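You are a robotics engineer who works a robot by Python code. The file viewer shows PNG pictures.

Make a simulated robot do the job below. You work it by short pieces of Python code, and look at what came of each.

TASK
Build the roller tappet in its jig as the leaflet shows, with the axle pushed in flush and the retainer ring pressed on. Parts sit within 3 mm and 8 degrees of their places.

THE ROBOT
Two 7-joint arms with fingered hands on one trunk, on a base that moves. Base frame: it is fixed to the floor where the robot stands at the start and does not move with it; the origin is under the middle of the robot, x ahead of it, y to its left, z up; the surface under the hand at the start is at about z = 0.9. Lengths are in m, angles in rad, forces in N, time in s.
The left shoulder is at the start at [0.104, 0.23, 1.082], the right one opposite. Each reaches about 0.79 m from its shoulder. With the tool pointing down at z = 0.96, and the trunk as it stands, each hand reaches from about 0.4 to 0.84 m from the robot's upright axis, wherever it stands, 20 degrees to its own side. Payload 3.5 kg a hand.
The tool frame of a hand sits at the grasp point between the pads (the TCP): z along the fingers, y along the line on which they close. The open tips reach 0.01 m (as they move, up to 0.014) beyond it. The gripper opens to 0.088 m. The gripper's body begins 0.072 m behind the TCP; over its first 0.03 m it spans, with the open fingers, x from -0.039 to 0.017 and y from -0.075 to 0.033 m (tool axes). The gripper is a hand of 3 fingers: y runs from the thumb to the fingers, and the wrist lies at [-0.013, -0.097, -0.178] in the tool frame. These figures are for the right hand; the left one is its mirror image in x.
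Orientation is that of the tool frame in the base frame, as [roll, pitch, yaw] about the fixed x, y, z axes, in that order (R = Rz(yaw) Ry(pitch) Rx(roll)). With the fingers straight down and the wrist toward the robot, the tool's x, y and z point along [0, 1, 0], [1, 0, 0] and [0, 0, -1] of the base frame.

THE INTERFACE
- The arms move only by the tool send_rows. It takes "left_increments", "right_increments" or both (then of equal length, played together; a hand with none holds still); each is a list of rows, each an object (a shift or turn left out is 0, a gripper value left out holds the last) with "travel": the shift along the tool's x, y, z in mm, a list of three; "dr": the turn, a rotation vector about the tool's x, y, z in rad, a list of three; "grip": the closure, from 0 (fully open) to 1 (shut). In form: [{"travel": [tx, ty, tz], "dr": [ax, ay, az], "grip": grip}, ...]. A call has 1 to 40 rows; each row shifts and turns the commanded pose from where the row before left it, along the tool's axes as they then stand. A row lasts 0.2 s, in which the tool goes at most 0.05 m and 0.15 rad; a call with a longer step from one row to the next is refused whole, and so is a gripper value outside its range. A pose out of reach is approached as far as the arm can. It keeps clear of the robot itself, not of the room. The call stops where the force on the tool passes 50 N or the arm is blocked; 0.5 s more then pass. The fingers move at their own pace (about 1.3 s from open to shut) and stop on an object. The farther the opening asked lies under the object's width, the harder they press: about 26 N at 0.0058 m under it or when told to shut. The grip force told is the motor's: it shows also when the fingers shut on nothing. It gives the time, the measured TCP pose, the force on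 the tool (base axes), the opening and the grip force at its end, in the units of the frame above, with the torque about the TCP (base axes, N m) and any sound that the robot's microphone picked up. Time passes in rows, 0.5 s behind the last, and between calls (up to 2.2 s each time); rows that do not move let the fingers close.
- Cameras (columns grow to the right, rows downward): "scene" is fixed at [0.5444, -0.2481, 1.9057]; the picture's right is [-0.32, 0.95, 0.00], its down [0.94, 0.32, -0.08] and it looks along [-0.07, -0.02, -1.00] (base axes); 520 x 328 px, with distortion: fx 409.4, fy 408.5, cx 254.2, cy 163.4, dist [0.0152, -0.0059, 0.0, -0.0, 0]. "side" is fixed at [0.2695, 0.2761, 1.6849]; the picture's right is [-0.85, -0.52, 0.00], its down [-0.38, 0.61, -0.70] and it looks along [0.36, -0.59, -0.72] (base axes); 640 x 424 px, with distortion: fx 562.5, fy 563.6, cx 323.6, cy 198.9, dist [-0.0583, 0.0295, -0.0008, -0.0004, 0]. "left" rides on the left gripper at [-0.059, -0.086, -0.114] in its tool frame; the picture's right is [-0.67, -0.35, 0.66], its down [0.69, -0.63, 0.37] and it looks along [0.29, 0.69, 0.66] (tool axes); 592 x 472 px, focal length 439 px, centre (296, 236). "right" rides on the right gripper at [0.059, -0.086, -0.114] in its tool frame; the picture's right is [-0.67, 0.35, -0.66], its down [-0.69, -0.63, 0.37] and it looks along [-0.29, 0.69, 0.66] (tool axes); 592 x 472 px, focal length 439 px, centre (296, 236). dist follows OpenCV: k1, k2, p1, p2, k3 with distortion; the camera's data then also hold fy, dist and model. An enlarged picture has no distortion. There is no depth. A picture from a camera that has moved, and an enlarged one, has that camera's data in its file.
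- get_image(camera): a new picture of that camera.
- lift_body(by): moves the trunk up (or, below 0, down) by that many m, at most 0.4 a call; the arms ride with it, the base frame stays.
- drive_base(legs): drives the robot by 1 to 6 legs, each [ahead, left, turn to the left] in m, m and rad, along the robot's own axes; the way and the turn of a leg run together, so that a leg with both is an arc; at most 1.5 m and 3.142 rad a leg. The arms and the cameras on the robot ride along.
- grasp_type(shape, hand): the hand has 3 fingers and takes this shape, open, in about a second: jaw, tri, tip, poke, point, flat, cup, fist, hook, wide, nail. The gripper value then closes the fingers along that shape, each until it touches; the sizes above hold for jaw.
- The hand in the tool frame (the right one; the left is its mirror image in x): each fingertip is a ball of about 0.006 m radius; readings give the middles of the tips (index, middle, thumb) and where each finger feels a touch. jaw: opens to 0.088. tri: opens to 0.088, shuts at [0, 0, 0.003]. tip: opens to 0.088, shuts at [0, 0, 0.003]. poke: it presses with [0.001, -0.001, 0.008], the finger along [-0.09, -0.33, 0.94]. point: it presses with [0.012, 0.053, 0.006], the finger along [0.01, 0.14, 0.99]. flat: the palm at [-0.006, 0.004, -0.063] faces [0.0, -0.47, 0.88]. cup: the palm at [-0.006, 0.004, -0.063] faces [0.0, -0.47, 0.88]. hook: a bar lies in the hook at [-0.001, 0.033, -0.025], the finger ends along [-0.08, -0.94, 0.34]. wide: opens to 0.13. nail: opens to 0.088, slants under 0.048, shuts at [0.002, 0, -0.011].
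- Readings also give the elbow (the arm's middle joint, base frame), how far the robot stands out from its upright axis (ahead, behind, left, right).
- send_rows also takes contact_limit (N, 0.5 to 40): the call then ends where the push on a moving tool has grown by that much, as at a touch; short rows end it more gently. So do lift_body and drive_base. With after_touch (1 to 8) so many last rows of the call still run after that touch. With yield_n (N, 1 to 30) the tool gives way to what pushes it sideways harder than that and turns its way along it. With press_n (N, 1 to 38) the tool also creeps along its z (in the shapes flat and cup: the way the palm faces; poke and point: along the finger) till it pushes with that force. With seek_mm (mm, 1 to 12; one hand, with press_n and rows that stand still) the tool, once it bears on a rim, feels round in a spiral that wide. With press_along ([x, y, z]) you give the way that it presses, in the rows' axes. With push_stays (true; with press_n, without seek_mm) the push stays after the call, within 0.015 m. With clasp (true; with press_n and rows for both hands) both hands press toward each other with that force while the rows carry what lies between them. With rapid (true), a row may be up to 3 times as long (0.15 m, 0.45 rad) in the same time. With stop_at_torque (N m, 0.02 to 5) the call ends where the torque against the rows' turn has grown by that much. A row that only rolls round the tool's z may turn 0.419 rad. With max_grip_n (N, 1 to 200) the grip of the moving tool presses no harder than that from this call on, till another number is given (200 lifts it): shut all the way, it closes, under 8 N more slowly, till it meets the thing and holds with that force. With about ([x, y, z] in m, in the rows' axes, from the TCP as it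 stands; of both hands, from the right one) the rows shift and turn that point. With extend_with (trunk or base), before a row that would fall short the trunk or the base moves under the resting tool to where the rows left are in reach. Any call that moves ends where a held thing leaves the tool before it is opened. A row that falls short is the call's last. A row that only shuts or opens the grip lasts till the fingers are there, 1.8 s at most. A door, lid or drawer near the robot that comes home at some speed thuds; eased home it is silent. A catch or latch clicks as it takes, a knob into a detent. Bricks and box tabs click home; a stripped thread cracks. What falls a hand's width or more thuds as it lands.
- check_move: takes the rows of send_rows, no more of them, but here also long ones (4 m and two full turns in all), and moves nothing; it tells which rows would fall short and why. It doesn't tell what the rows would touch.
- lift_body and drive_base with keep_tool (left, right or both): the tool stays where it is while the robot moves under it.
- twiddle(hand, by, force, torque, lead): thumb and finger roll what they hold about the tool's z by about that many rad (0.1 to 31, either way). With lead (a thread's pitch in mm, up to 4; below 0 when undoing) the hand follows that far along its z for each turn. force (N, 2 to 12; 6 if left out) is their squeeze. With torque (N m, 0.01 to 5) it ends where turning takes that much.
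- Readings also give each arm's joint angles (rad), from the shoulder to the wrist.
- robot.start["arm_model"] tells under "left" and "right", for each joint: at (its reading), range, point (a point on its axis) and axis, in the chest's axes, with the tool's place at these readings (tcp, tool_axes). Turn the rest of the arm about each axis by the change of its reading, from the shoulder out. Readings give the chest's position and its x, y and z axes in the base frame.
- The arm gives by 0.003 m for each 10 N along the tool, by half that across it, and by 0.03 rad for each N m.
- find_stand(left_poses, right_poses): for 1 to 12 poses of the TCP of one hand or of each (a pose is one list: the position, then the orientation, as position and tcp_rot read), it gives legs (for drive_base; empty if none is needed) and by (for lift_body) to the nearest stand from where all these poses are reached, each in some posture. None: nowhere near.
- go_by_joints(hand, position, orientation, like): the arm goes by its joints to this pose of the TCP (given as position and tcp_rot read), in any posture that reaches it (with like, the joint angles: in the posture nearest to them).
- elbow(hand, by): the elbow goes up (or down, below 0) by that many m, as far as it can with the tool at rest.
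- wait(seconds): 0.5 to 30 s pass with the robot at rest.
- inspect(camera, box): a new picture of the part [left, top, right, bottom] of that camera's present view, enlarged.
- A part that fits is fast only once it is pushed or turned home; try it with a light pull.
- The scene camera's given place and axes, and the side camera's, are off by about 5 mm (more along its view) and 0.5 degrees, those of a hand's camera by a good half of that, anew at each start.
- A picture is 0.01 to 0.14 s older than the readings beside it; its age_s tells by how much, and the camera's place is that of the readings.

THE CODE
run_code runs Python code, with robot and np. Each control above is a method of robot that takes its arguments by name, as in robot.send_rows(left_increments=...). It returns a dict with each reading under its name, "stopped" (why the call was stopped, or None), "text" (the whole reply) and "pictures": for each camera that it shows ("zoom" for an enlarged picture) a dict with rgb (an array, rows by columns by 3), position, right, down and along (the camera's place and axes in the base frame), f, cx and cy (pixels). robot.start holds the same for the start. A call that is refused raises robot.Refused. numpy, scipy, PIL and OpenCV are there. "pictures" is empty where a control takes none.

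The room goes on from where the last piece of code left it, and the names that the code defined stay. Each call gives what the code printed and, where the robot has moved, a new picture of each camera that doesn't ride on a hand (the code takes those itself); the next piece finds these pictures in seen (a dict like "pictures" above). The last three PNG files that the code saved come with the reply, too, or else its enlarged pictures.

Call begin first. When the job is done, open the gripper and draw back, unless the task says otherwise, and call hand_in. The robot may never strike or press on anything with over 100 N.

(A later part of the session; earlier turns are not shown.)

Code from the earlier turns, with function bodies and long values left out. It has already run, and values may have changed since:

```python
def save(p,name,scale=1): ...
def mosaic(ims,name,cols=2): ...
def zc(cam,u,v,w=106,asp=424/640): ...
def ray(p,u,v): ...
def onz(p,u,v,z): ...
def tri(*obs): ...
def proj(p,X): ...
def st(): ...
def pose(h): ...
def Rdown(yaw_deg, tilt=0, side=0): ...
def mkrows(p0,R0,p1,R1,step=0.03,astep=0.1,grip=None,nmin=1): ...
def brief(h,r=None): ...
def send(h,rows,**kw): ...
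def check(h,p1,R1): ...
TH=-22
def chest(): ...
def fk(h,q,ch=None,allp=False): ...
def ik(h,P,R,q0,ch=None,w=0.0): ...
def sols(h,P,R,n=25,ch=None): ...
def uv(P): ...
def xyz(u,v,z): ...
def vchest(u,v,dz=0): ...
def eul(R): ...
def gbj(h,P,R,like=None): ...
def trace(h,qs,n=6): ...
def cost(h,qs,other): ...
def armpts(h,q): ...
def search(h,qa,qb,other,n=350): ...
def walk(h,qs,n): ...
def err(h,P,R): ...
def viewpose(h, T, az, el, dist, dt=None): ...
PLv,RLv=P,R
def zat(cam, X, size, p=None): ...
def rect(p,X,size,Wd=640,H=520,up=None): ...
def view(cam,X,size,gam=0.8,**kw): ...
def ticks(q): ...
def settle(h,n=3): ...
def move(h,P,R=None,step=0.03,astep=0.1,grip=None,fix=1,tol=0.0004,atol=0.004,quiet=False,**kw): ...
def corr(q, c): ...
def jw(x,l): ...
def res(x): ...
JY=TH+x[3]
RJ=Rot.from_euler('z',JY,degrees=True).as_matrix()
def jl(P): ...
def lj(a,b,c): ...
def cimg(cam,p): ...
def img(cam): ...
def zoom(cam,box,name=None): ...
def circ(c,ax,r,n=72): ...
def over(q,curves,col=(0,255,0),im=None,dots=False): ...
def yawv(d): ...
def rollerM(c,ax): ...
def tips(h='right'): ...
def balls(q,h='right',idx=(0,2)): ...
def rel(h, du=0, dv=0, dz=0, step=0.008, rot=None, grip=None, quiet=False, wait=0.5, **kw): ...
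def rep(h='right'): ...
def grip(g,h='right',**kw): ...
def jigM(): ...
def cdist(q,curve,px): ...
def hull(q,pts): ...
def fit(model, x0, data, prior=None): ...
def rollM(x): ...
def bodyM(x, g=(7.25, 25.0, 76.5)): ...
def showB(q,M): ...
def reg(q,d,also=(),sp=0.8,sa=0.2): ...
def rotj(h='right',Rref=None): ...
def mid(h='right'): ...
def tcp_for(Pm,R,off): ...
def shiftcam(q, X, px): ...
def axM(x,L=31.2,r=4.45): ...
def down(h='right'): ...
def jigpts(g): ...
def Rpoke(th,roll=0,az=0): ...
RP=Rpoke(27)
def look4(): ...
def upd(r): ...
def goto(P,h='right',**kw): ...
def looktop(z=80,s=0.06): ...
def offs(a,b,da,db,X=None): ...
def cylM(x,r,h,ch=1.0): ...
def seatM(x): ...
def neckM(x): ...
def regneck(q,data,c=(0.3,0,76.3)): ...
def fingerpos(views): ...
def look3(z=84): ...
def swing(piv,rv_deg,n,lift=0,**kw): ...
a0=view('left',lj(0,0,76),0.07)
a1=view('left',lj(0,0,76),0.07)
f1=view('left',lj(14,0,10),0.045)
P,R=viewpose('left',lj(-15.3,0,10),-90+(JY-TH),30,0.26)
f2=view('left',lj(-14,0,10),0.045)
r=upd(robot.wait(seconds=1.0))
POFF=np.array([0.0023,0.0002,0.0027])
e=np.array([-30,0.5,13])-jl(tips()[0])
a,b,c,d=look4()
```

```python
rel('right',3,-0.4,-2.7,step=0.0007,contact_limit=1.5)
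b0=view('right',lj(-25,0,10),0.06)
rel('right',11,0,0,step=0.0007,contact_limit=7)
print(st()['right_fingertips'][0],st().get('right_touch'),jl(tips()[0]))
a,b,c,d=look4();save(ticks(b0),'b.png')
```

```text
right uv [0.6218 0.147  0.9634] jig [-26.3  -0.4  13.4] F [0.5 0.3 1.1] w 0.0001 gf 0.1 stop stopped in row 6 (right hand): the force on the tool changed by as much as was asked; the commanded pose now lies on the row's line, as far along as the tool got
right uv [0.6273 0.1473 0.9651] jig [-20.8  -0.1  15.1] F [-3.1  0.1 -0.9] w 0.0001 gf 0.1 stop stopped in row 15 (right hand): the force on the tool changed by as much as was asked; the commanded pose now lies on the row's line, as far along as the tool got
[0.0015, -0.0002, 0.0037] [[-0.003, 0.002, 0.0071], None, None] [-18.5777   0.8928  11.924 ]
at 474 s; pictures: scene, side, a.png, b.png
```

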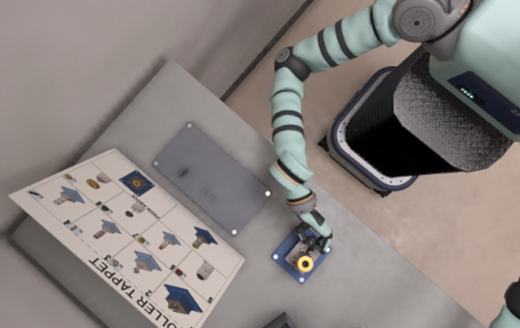

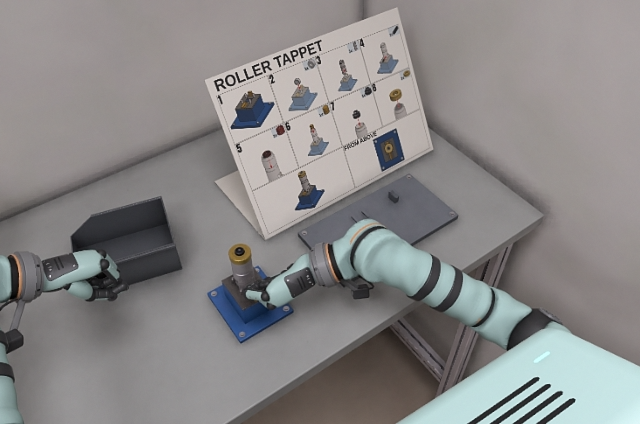

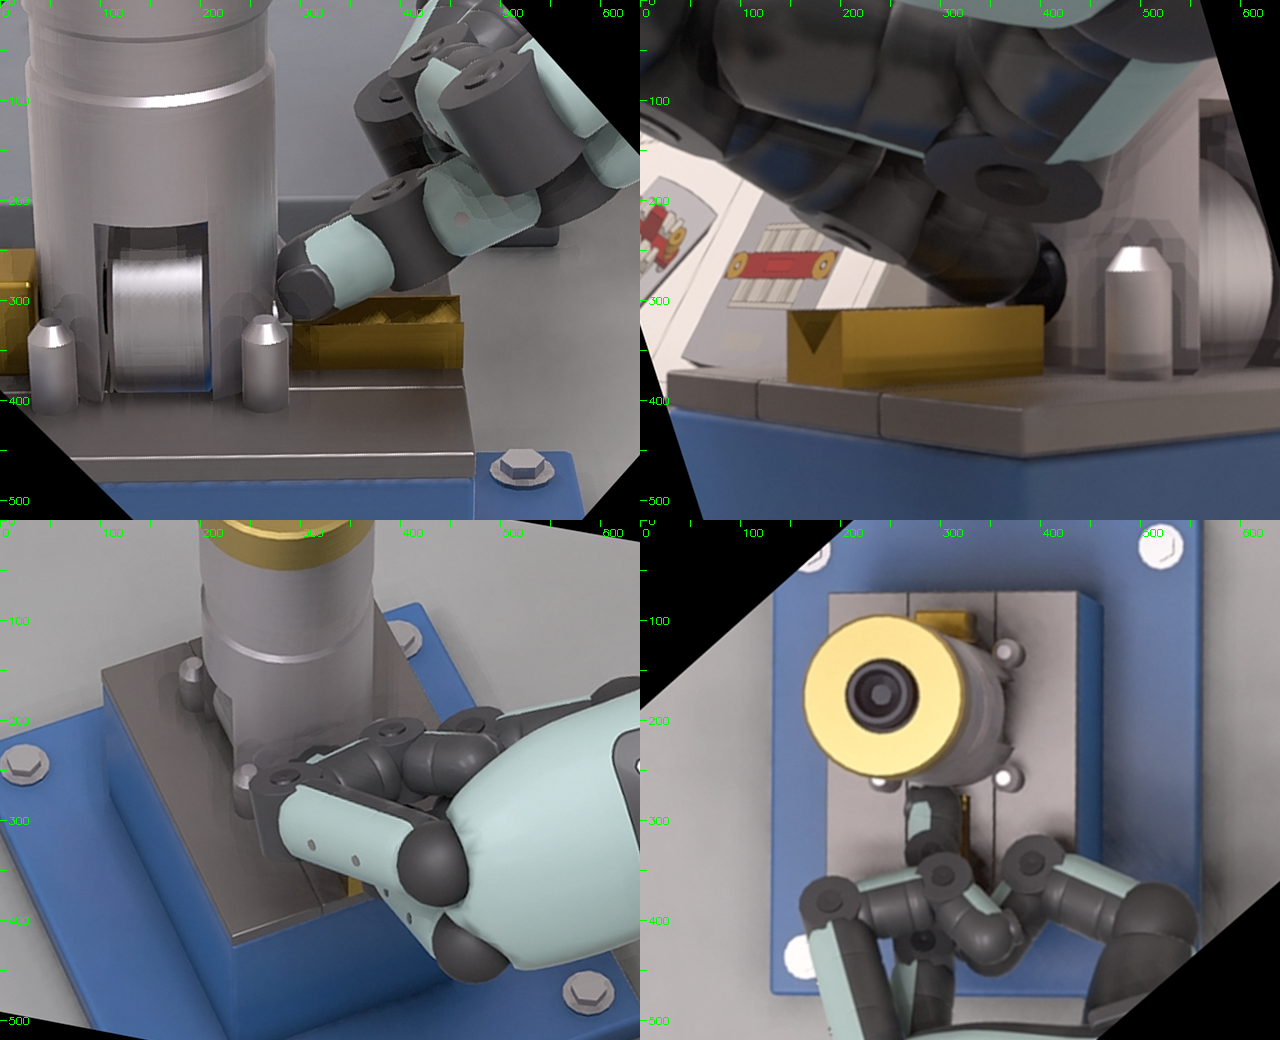

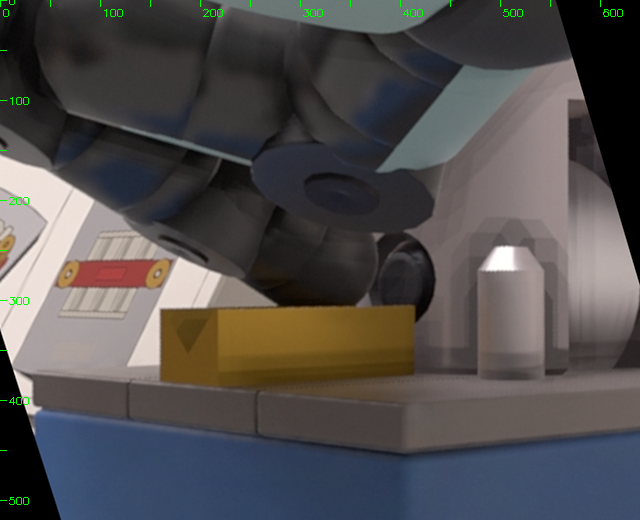

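```python
rel('right',-6,0,0,step=0.002)
rel('right',0,-2.8,0,step=0.001)
rel('right',0,0,-3,step=0.0005,contact_limit=1.5)
print(st()['right_fingertips'][0],st().get('right_touch'),jl(tips()[0]))
a,b,c,d=look4()
```

```text
right uv [0.6221 0.1458 0.9642] jig [-25.9  -1.7  14.2] F [-0.5  0.6 -0.2] w 0.0001 gf 0.1 stop None
right uv [0.622  0.1431 0.9643] jig [-26.   -4.3  14.3] F [-0.3 -1.2  0.2] w 0.0001 gf 0.0 stop None
right uv [0.6205 0.1432 0.9634] jig [-27.5  -4.3  13.4] F [-0.5  0.3  1.2] w 0.0001 gf 0.1 stop stopped in row 6 (right hand): the force on the tool changed by as much as was asked; the commanded pose now lies on the row's line, as far along as the tool got
[0.0023, 0.0009, 0.0032] [[0.0055, 0.0, 0.0039], None, None] [-26.4284  -2.4402   9.9759]
at 479 s; pictures: scene, side, a.png
```

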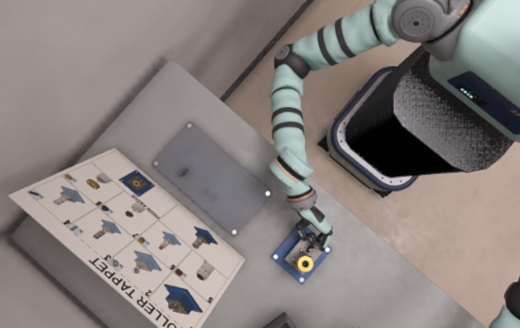

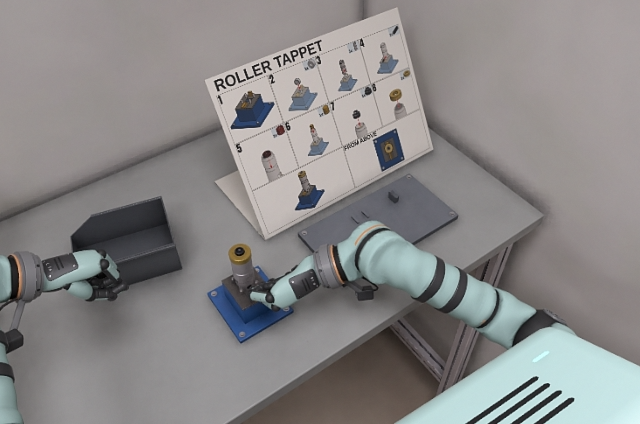

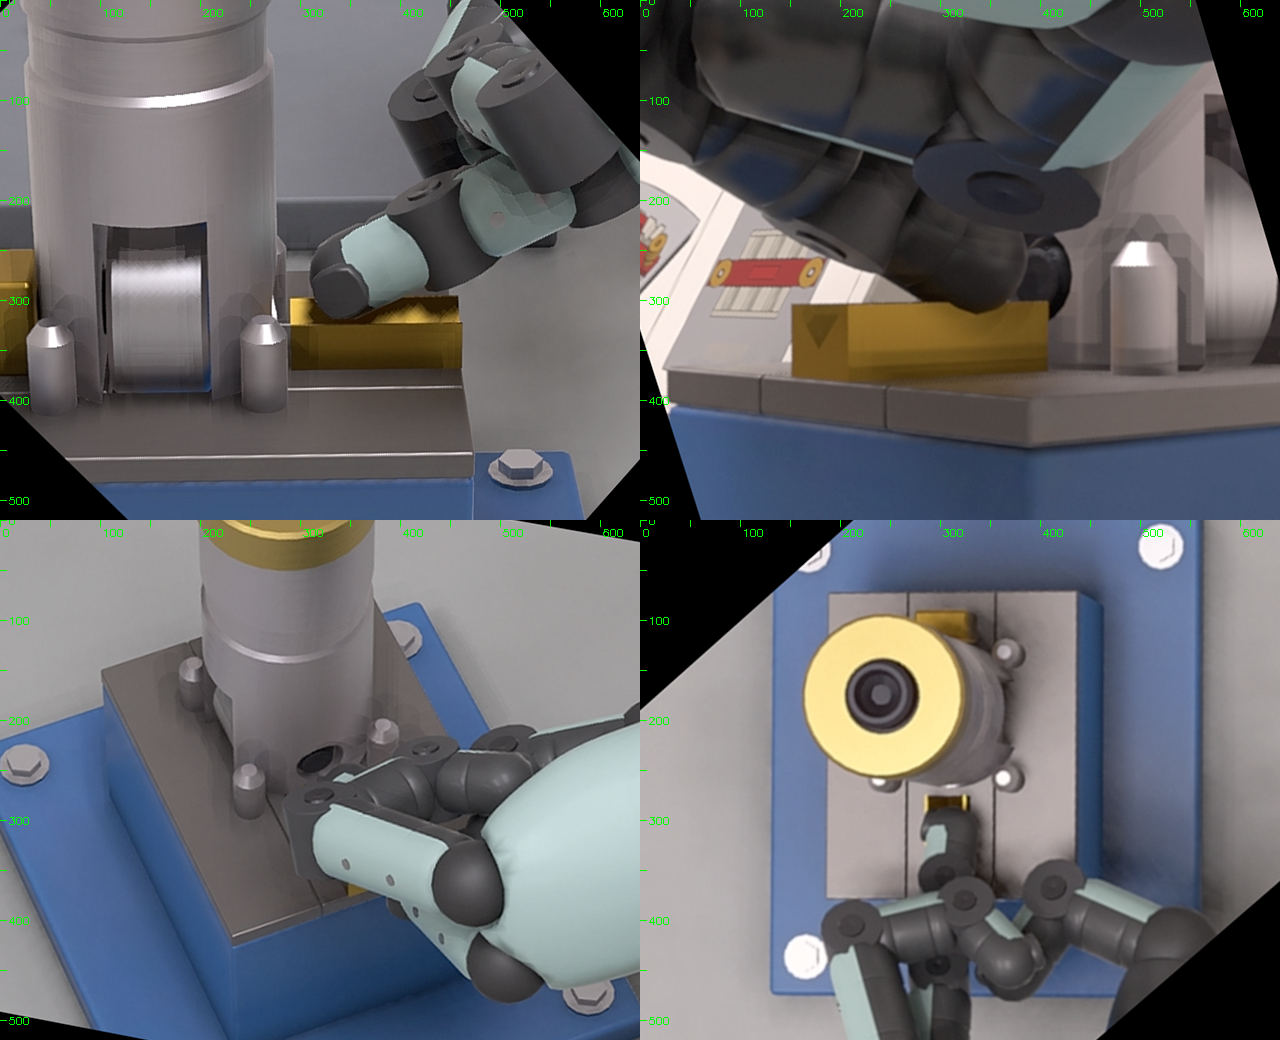

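```python
rel('right',0.5,2.0,0,step=0.0007)
rel('right',0,0,-2,step=0.0005,contact_limit=1.5)
print(st()['right_fingertips'][0],st().get('right_touch'),jl(tips()[0]))
b0=view('right',lj(-25,0,10),0.06);d0=view('scene',lj(-25,0,10),0.14);mosaic([ticks(b0),ticks(d0)],'b.png')
rel('right',10,0,0,step=0.0007,contact_limit=7)
print(st()['right_fingertips'][0],st().get('right_touch'),jl(tips()[0]))
a,b,c,d=look4()
```

```text
right uv [0.6211 0.1461 0.9642] jig [-26.9  -1.3  14.2] F [-0.9 -0.5  1.3] w 0.0001 gf 0.0 stop None
right uv [0.6208 0.1457 0.9645] jig [-27.2  -1.8  14.5] F [-1.3 -1.9  2.8] w 0.0001 gf 0.0 stop stopped in row 3 (right hand): the force on the tool changed by as much as was asked; the commanded pose now lies on the row's line, as far along as the tool got
[0.0017, -0.0003, 0.003] [[0.0055, 0.0019, 0.0085], None, None] [-25.6422  -1.1237  11.5081]
right uv [0.6258 0.1461 0.9648] jig [-22.2  -1.3  14.8] F [-1.6  0.5  1.8] w 0.0001 gf 0.0 stop stopped in row 13 (right hand): the force on the tool changed by as much as was asked; the commanded pose now lies on the row's line, as far along as the tool got
[0.0019, 0.0018, 0.0027] [[-0.0011, 0.0038, 0.0079], None, None] [-21.6062   1.198   12.1039]
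at 485 s; pictures: scene, side, b.png, a.png
```

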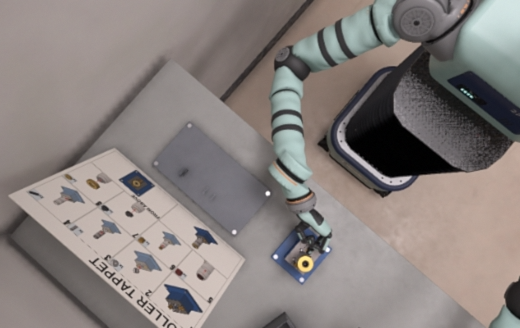

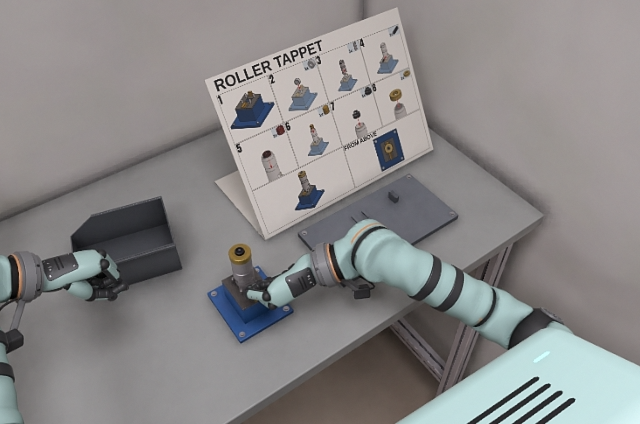

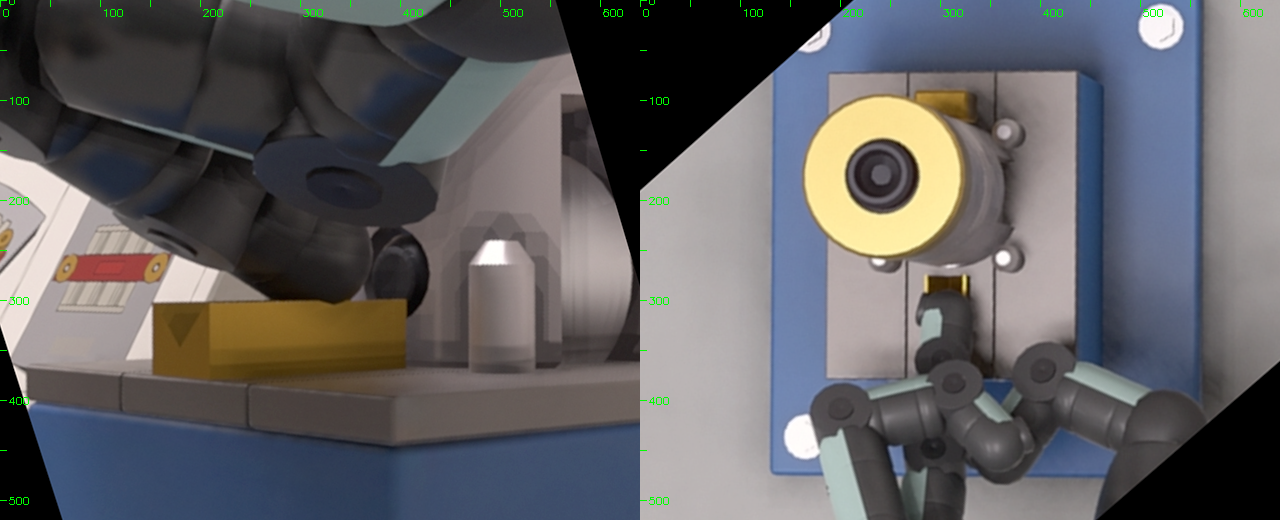

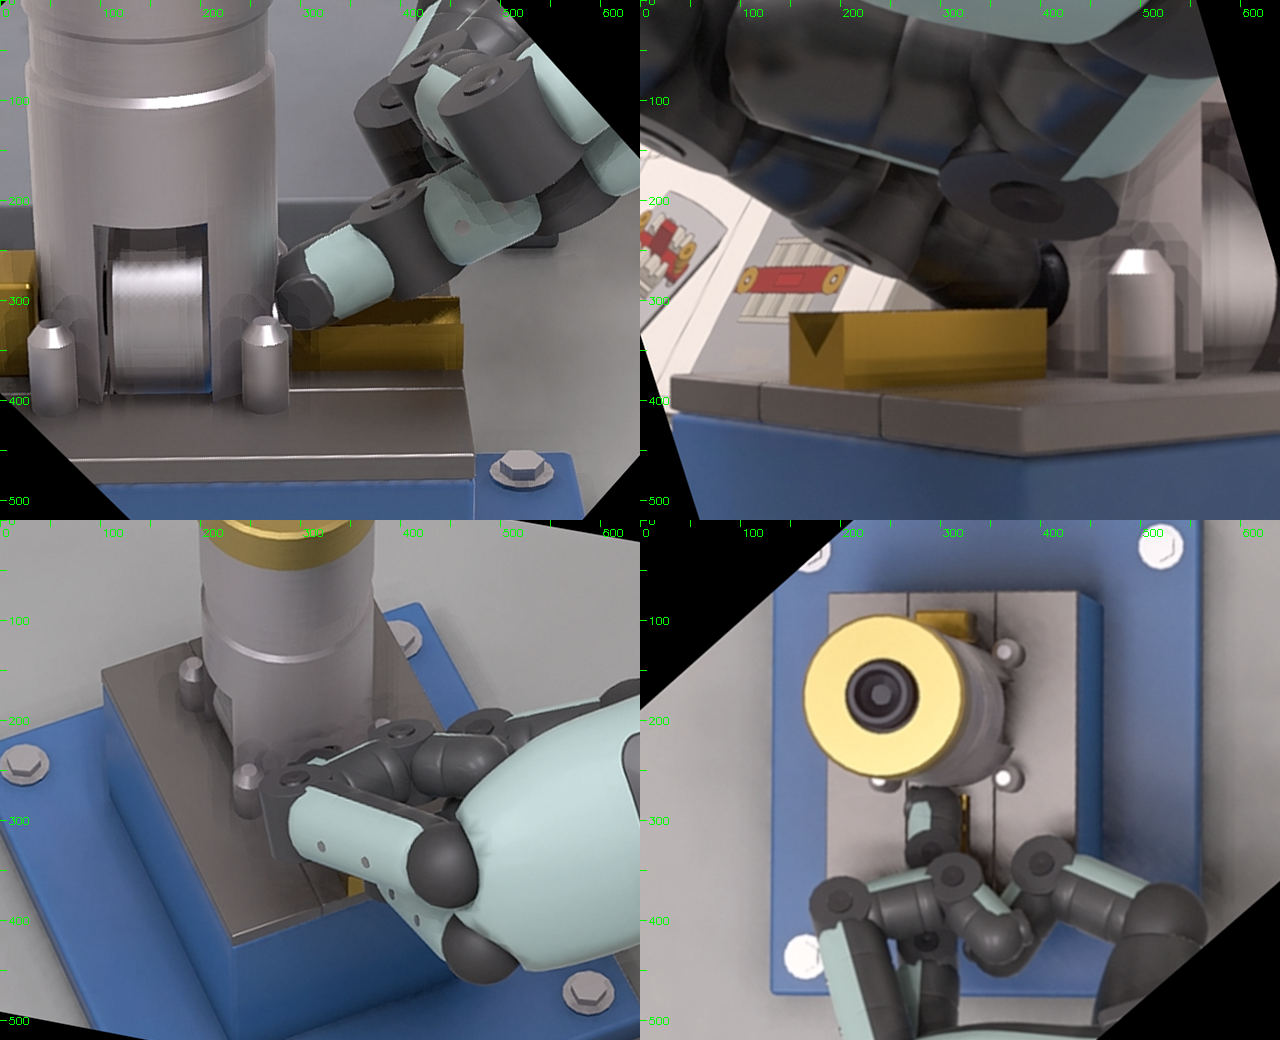

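```python
rel('right',-1.5,0,0.4,step=0.001)
rel('right',0,-2.2,0,step=0.0007)
def along(v,h='right'): return (pose(h)[1].T@(RJ@np.array(v,float))).tolist()
d0=view('scene',lj(-25,0,10),0.14);b0=view('right',lj(-25,0,10),0.06);mosaic([ticks(b0),ticks(d0)],'b.png')
r=send('right',[{'travel':[0,0,0]}]*8,press_n=6,press_along=along([1,0,0]));rep()
print(st()['right_fingertips'][0],st().get('right_touch'),jl(tips()[0]))
a,b,c,d=look4()
```

```text
right uv [0.6261 0.1463 0.9646] jig [-22.   -1.1  14.6] F [1.7 0.9 0.1] w 0.0001 gf 0.1 stop None
right uv [0.6244 0.144  0.9629] jig [-23.6  -3.4  12.9] F [ 0.4 -0.   0.4] w 0.0001 gf 0.1 stop None
right uv [0.6271 0.1454 0.9652] jig [-20.9  -2.   15.2] F [-6.1 -0.2 -0.8] w 0.0001 gf 0.1 stop None
[0.0023, 0.0009, 0.0017] [[-0.0012, 0.0016, 0.0073], None, None] [-21.0897  -0.6709  12.5455]
at 490 s; pictures: scene, side, b.png, a.png
```

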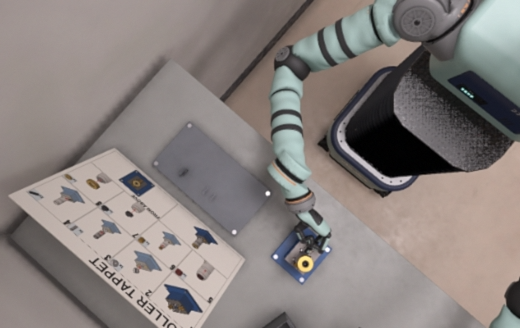

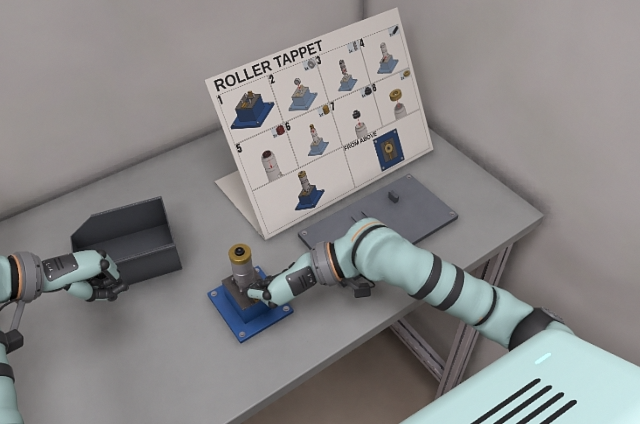

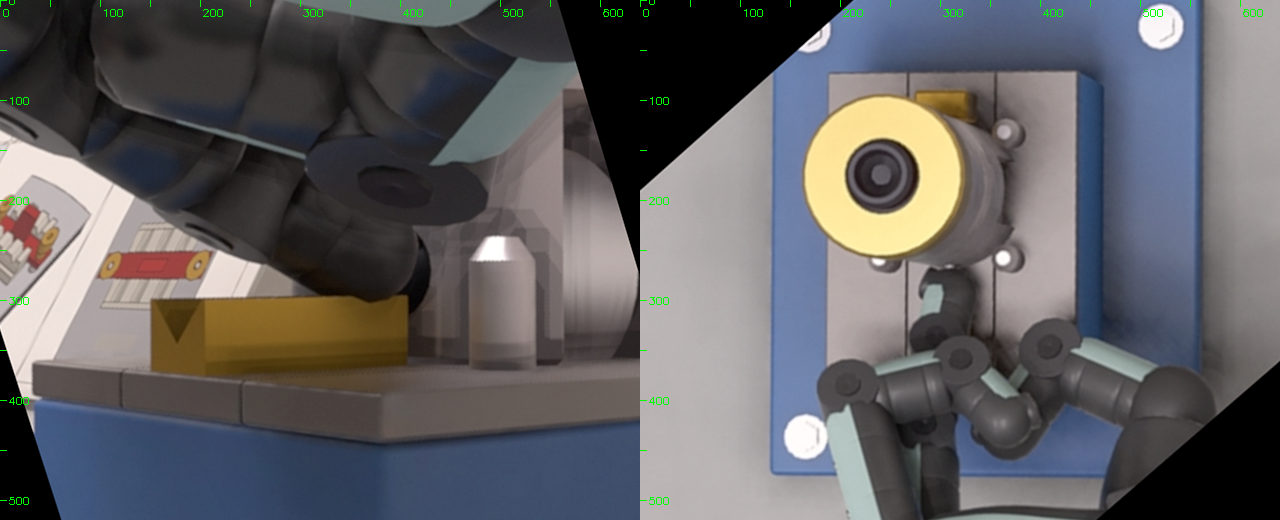

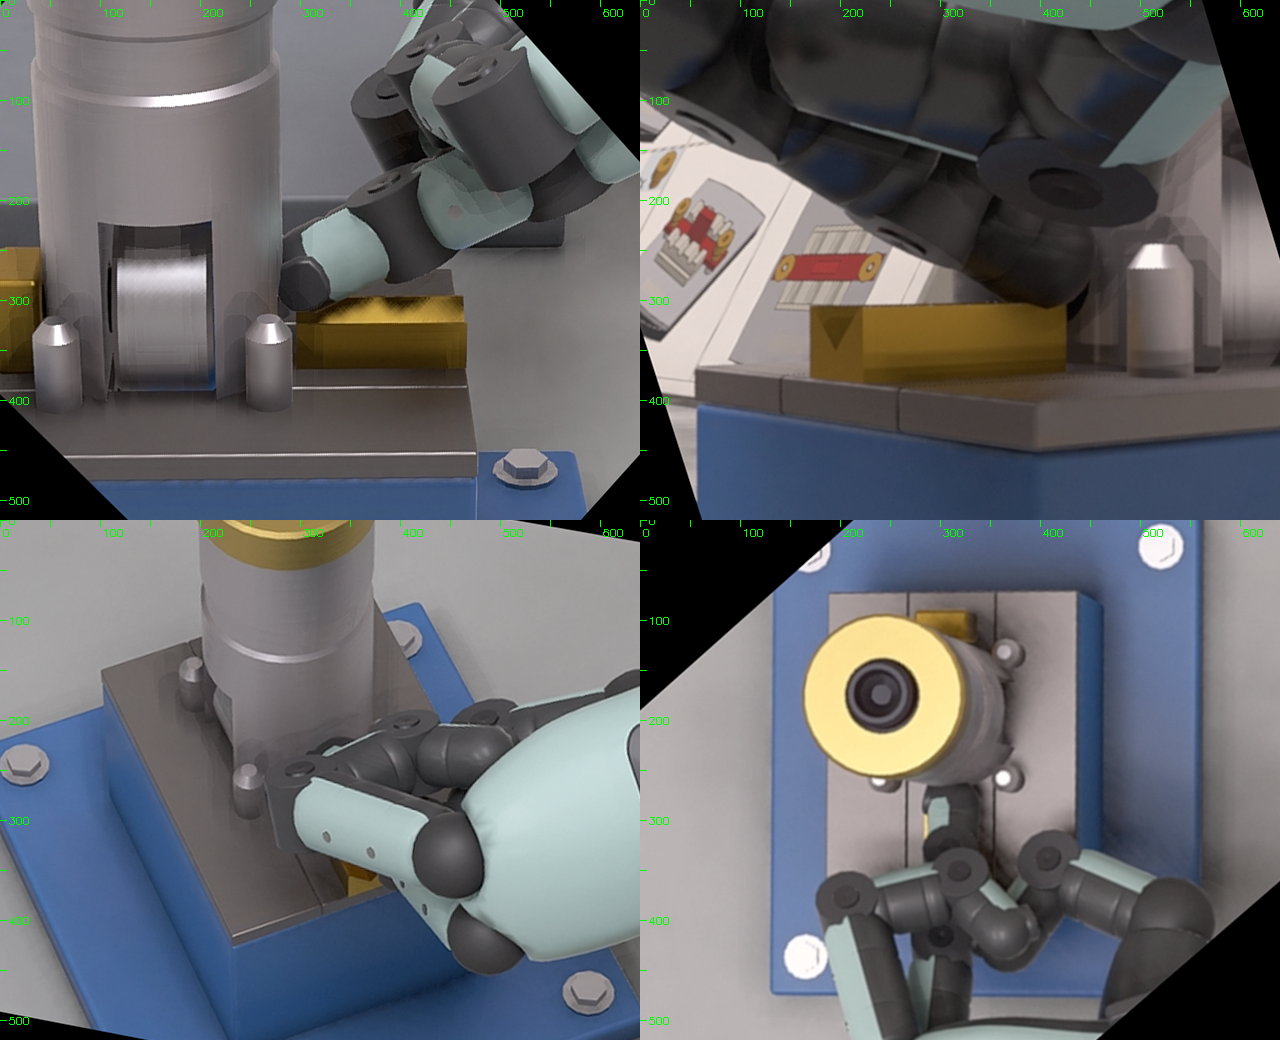

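```python
rel('right',-4,0,0,step=0.002)
rel('right',0,1.6,-0.3,step=0.0007)
rel('right',0,0,-1.5,step=0.0005,contact_limit=1.2)
print(st()['right_fingertips'][0],st().get('right_touch'),jl(tips()[0]))
d0=view('scene',lj(-25,0,10),0.1);b0=view('right',lj(-22,0,10),0.05);a0=view('left',lj(-22,0,10),0.05);mosaic([ticks(b0),ticks(d0),ticks(a0)],'b.png')
```

```text
right uv [0.6268 0.1421 0.9635] jig [-21.2  -5.3  13.5] F [ 0.1 -0.3  1.2] w 0.0001 gf 0.1 stop None
right uv [0.6269 0.1452 0.9635] jig [-21.2  -2.2  13.5] F [ 0.  -0.1  1.2] w 0.0001 gf 0.0 stop None
right uv [0.626  0.1452 0.963 ] jig [-22.   -2.2  13. ] F [-0.6 -0.4  0.7] w 0.0001 gf 0.0 stop stopped in row 3 (right hand): the force on the tool changed by as much as was asked; the commanded pose now lies on the row's line, as far along as the tool got
[0.002, 0.0009, 0.003] [[0.0043, 0.0041, 0.0084], None, None] [-20.9901  -0.4686   9.9301]
at 494 s; pictures: scene, side, b.png
```

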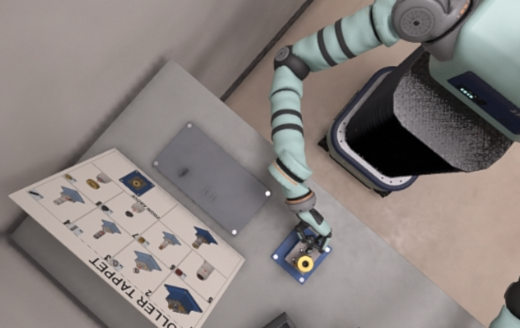

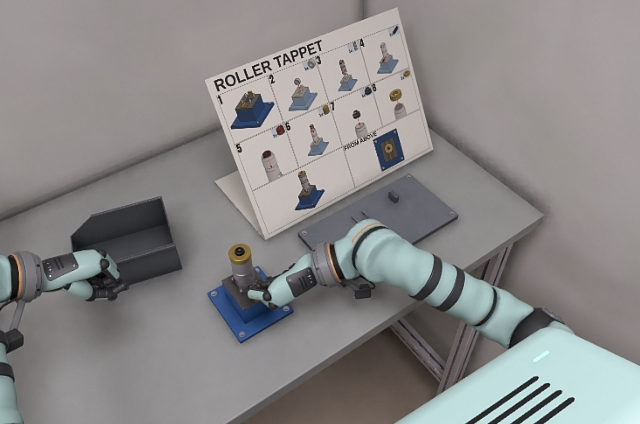

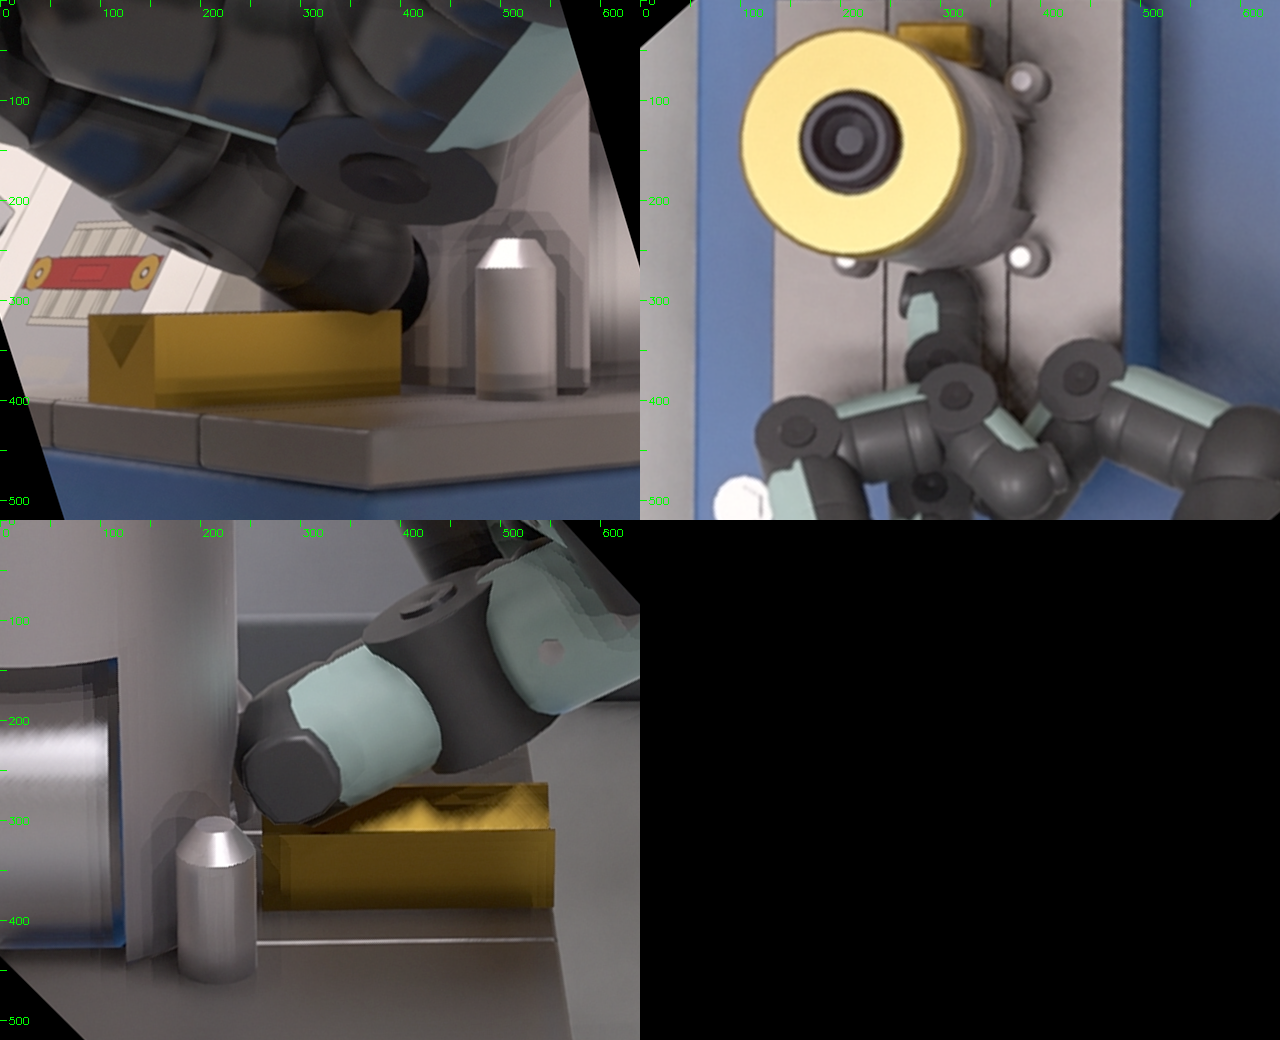

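```python
rel('right',5,0,0,step=0.0005,contact_limit=8)
print(st()['right_fingertips'][0],st().get('right_touch'),jl(tips()[0]))
b0=view('right',lj(-22,0,10),0.05);a0=view('left',lj(-22,0,10),0.05)
rel('right',-25,0,4,step=0.004)
b=view('right',lj(-16,0,9),0.035);a=view('left',lj(0,0,10),0.055)
mosaic([ticks(i) for i in(b0,a0,b,a)],'a.png')
```

```text
right uv [0.6287 0.1451 0.9629] jig [-19.3  -2.3  12.9] F [-6.2 -0.3 -0.4] w 0.0001 gf 0.1 stop None
[0.0022, 0.0, 0.0026] [[-0.0011, -0.0001, 0.0049], None, None] [-18.4268  -1.5149   9.7321]
right uv [0.606  0.1453 0.968 ] jig [-42.   -2.3  18. ] F [-0.4  0.2  0.4] w 0.0001 gf 0.0 stop None
at 500 s; pictures: scene, side, a.png
```

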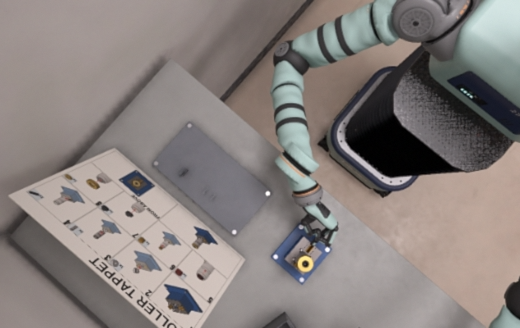

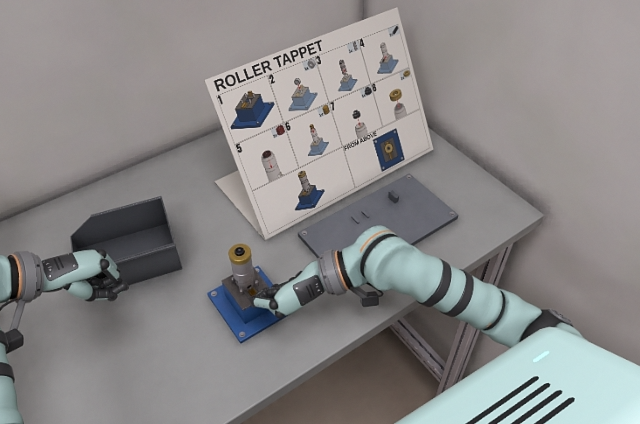

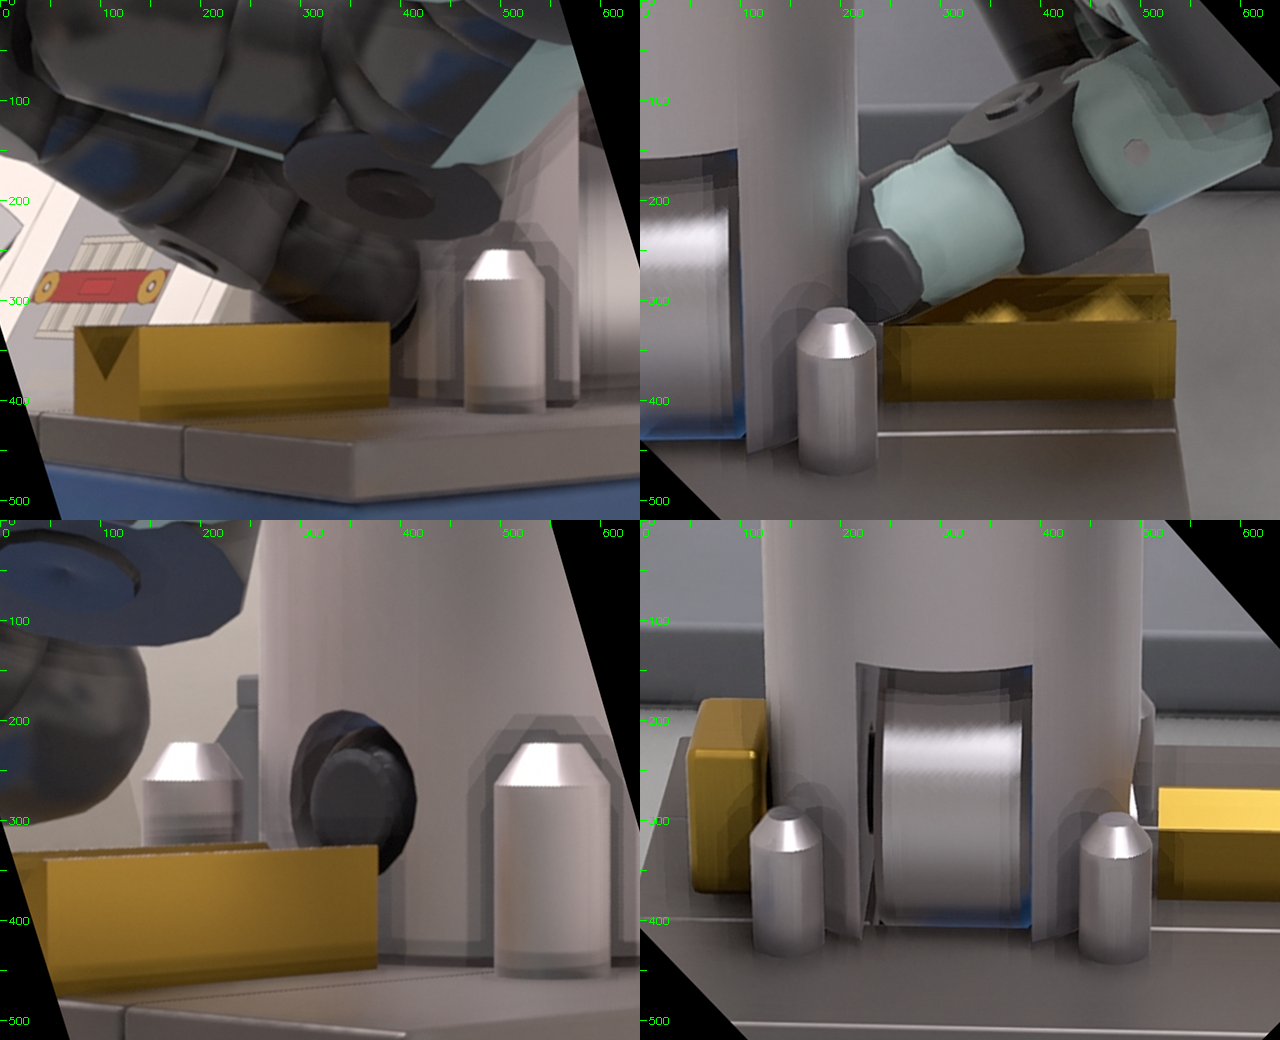

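```python
rel('right',-40,-10,40,step=0.012)
move('right',lj(-110,-90,110),Rdown(JY+55,0,-20),fix=0,step=0.02)
move('right',lj(-120,-170,170),Rdown(JY+10),fix=0,step=0.02)
r=upd(robot.grasp_type(shape='jaw',hand='right'));grip(0)
fa=view('left',lj(0,0,42),0.125)
P,R=pose('left');move('left',P+xyz(-0.08,0.09,0.11),R,fix=0,step=0.02)
r=upd(robot.grasp_type(shape='jaw',hand='left'));grip(0,'left')
r=upd(robot.wait(seconds=2));print(r['left_grip_width'],r['right_grip_width'],uv(r['right_elbow']))
fb=view('side',lj(0,0,30),0.18);fc=view('scene',lj(0,0,30),0.16);fd=zc('side',305,190,70)
mosaic([fa,fb,fc,fd],'a.png')
```

```text
right uv [0.5656 0.136  1.0072] jig [-82.4 -11.9  57.2] F [-0.  -0.7  0.3] w 0.0001 gf 0.1 stop None
right at [0.5381 0.0587 1.0596] err mm [-0.7 -0.6  0.4] deg [-0.14  0.17  0.01] F [-0.2, 0.7, 0.1] w 0.0001 gf 0.1 stop None
right at [ 0.5274 -0.0232  1.1213] err mm [-0.7  1.4 -1.3] deg [-0.21 -0.06 -0.02] F [-0.7, 0.5, 0.2] w 0.0001 gf 0.1 stop None
right uv [ 0.5274 -0.0232  1.1214] jig [-119.3 -171.4  171.4] F [ 0.2 -0.5  0.9] w 0.0869 gf 0.2 stop None
left at [0.6146 0.4106 1.1346] err mm [1.3 1.3 0.3] deg [0. 0. 0.] F [-1.1, 0.9, 0.6] w 0.0806 gf 0.0 stop None
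left uv [0.6146 0.4107 1.1346] jig [-35.6 263.2 184.6] F [ 0.3  0.2 -0.3] w 0.0834 gf 0.1 stop None
0.0834 0.0869 [ 0.2812 -0.2656  1.1797]
at 516 s; pictures: scene, side, a.png
```

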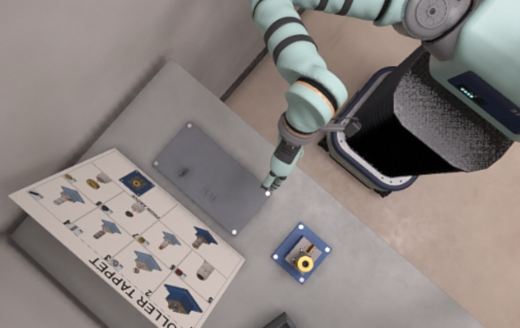

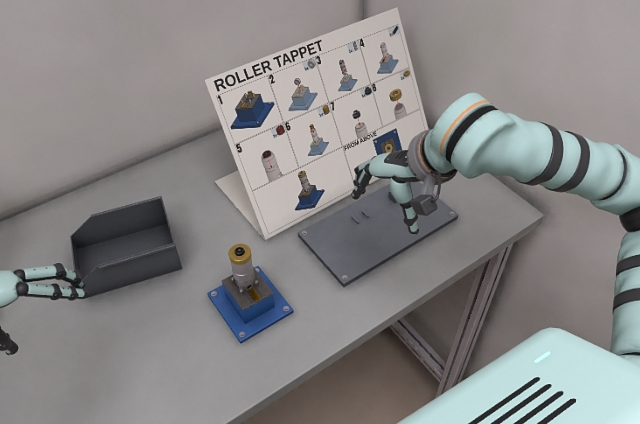

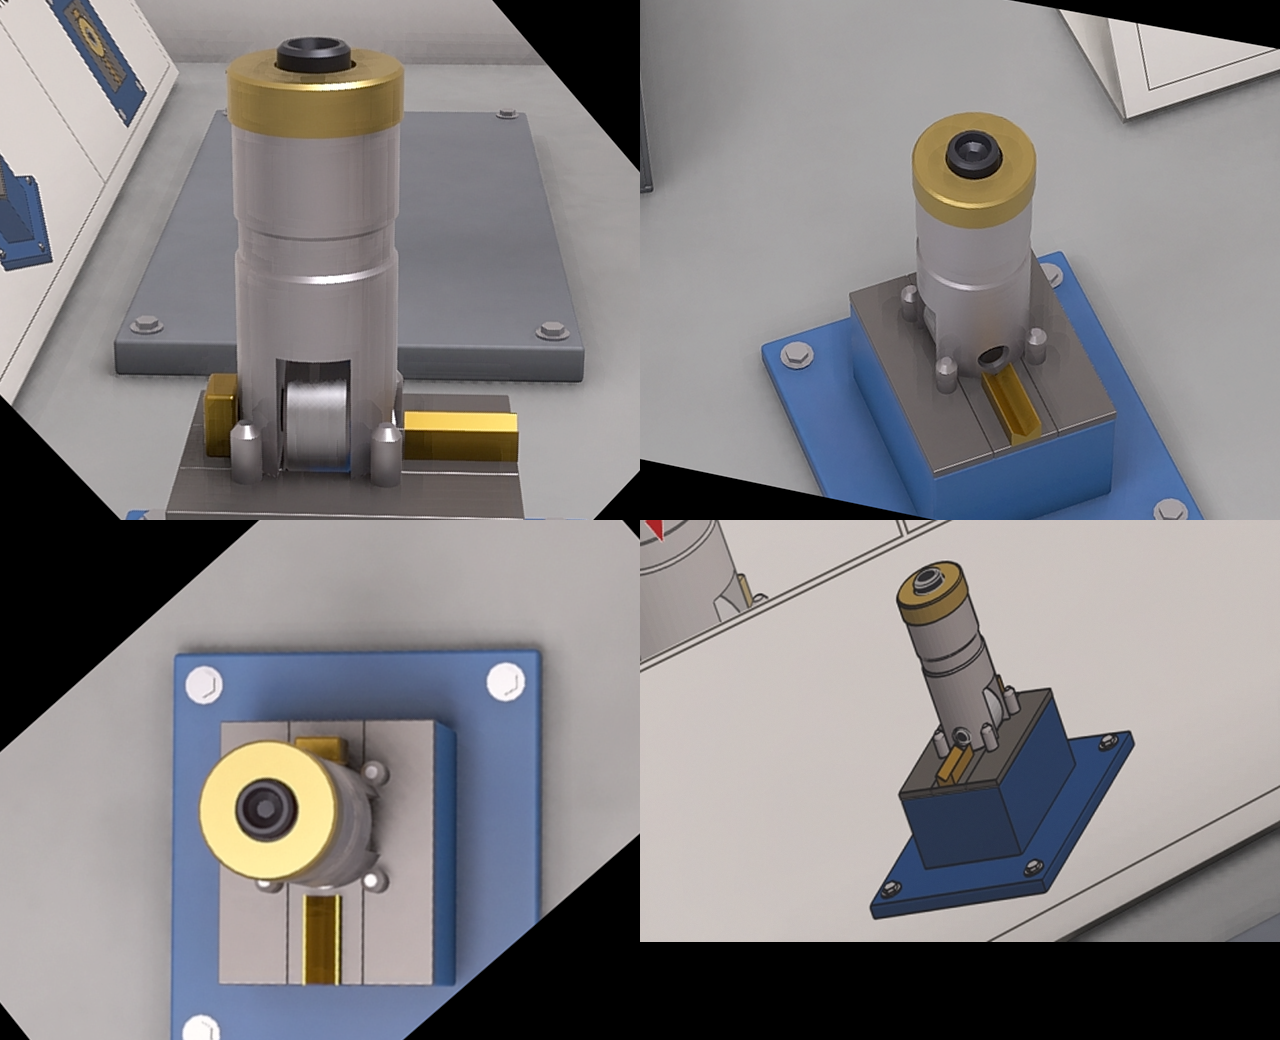

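Request:
hand_in()

```text
Handed in.
```

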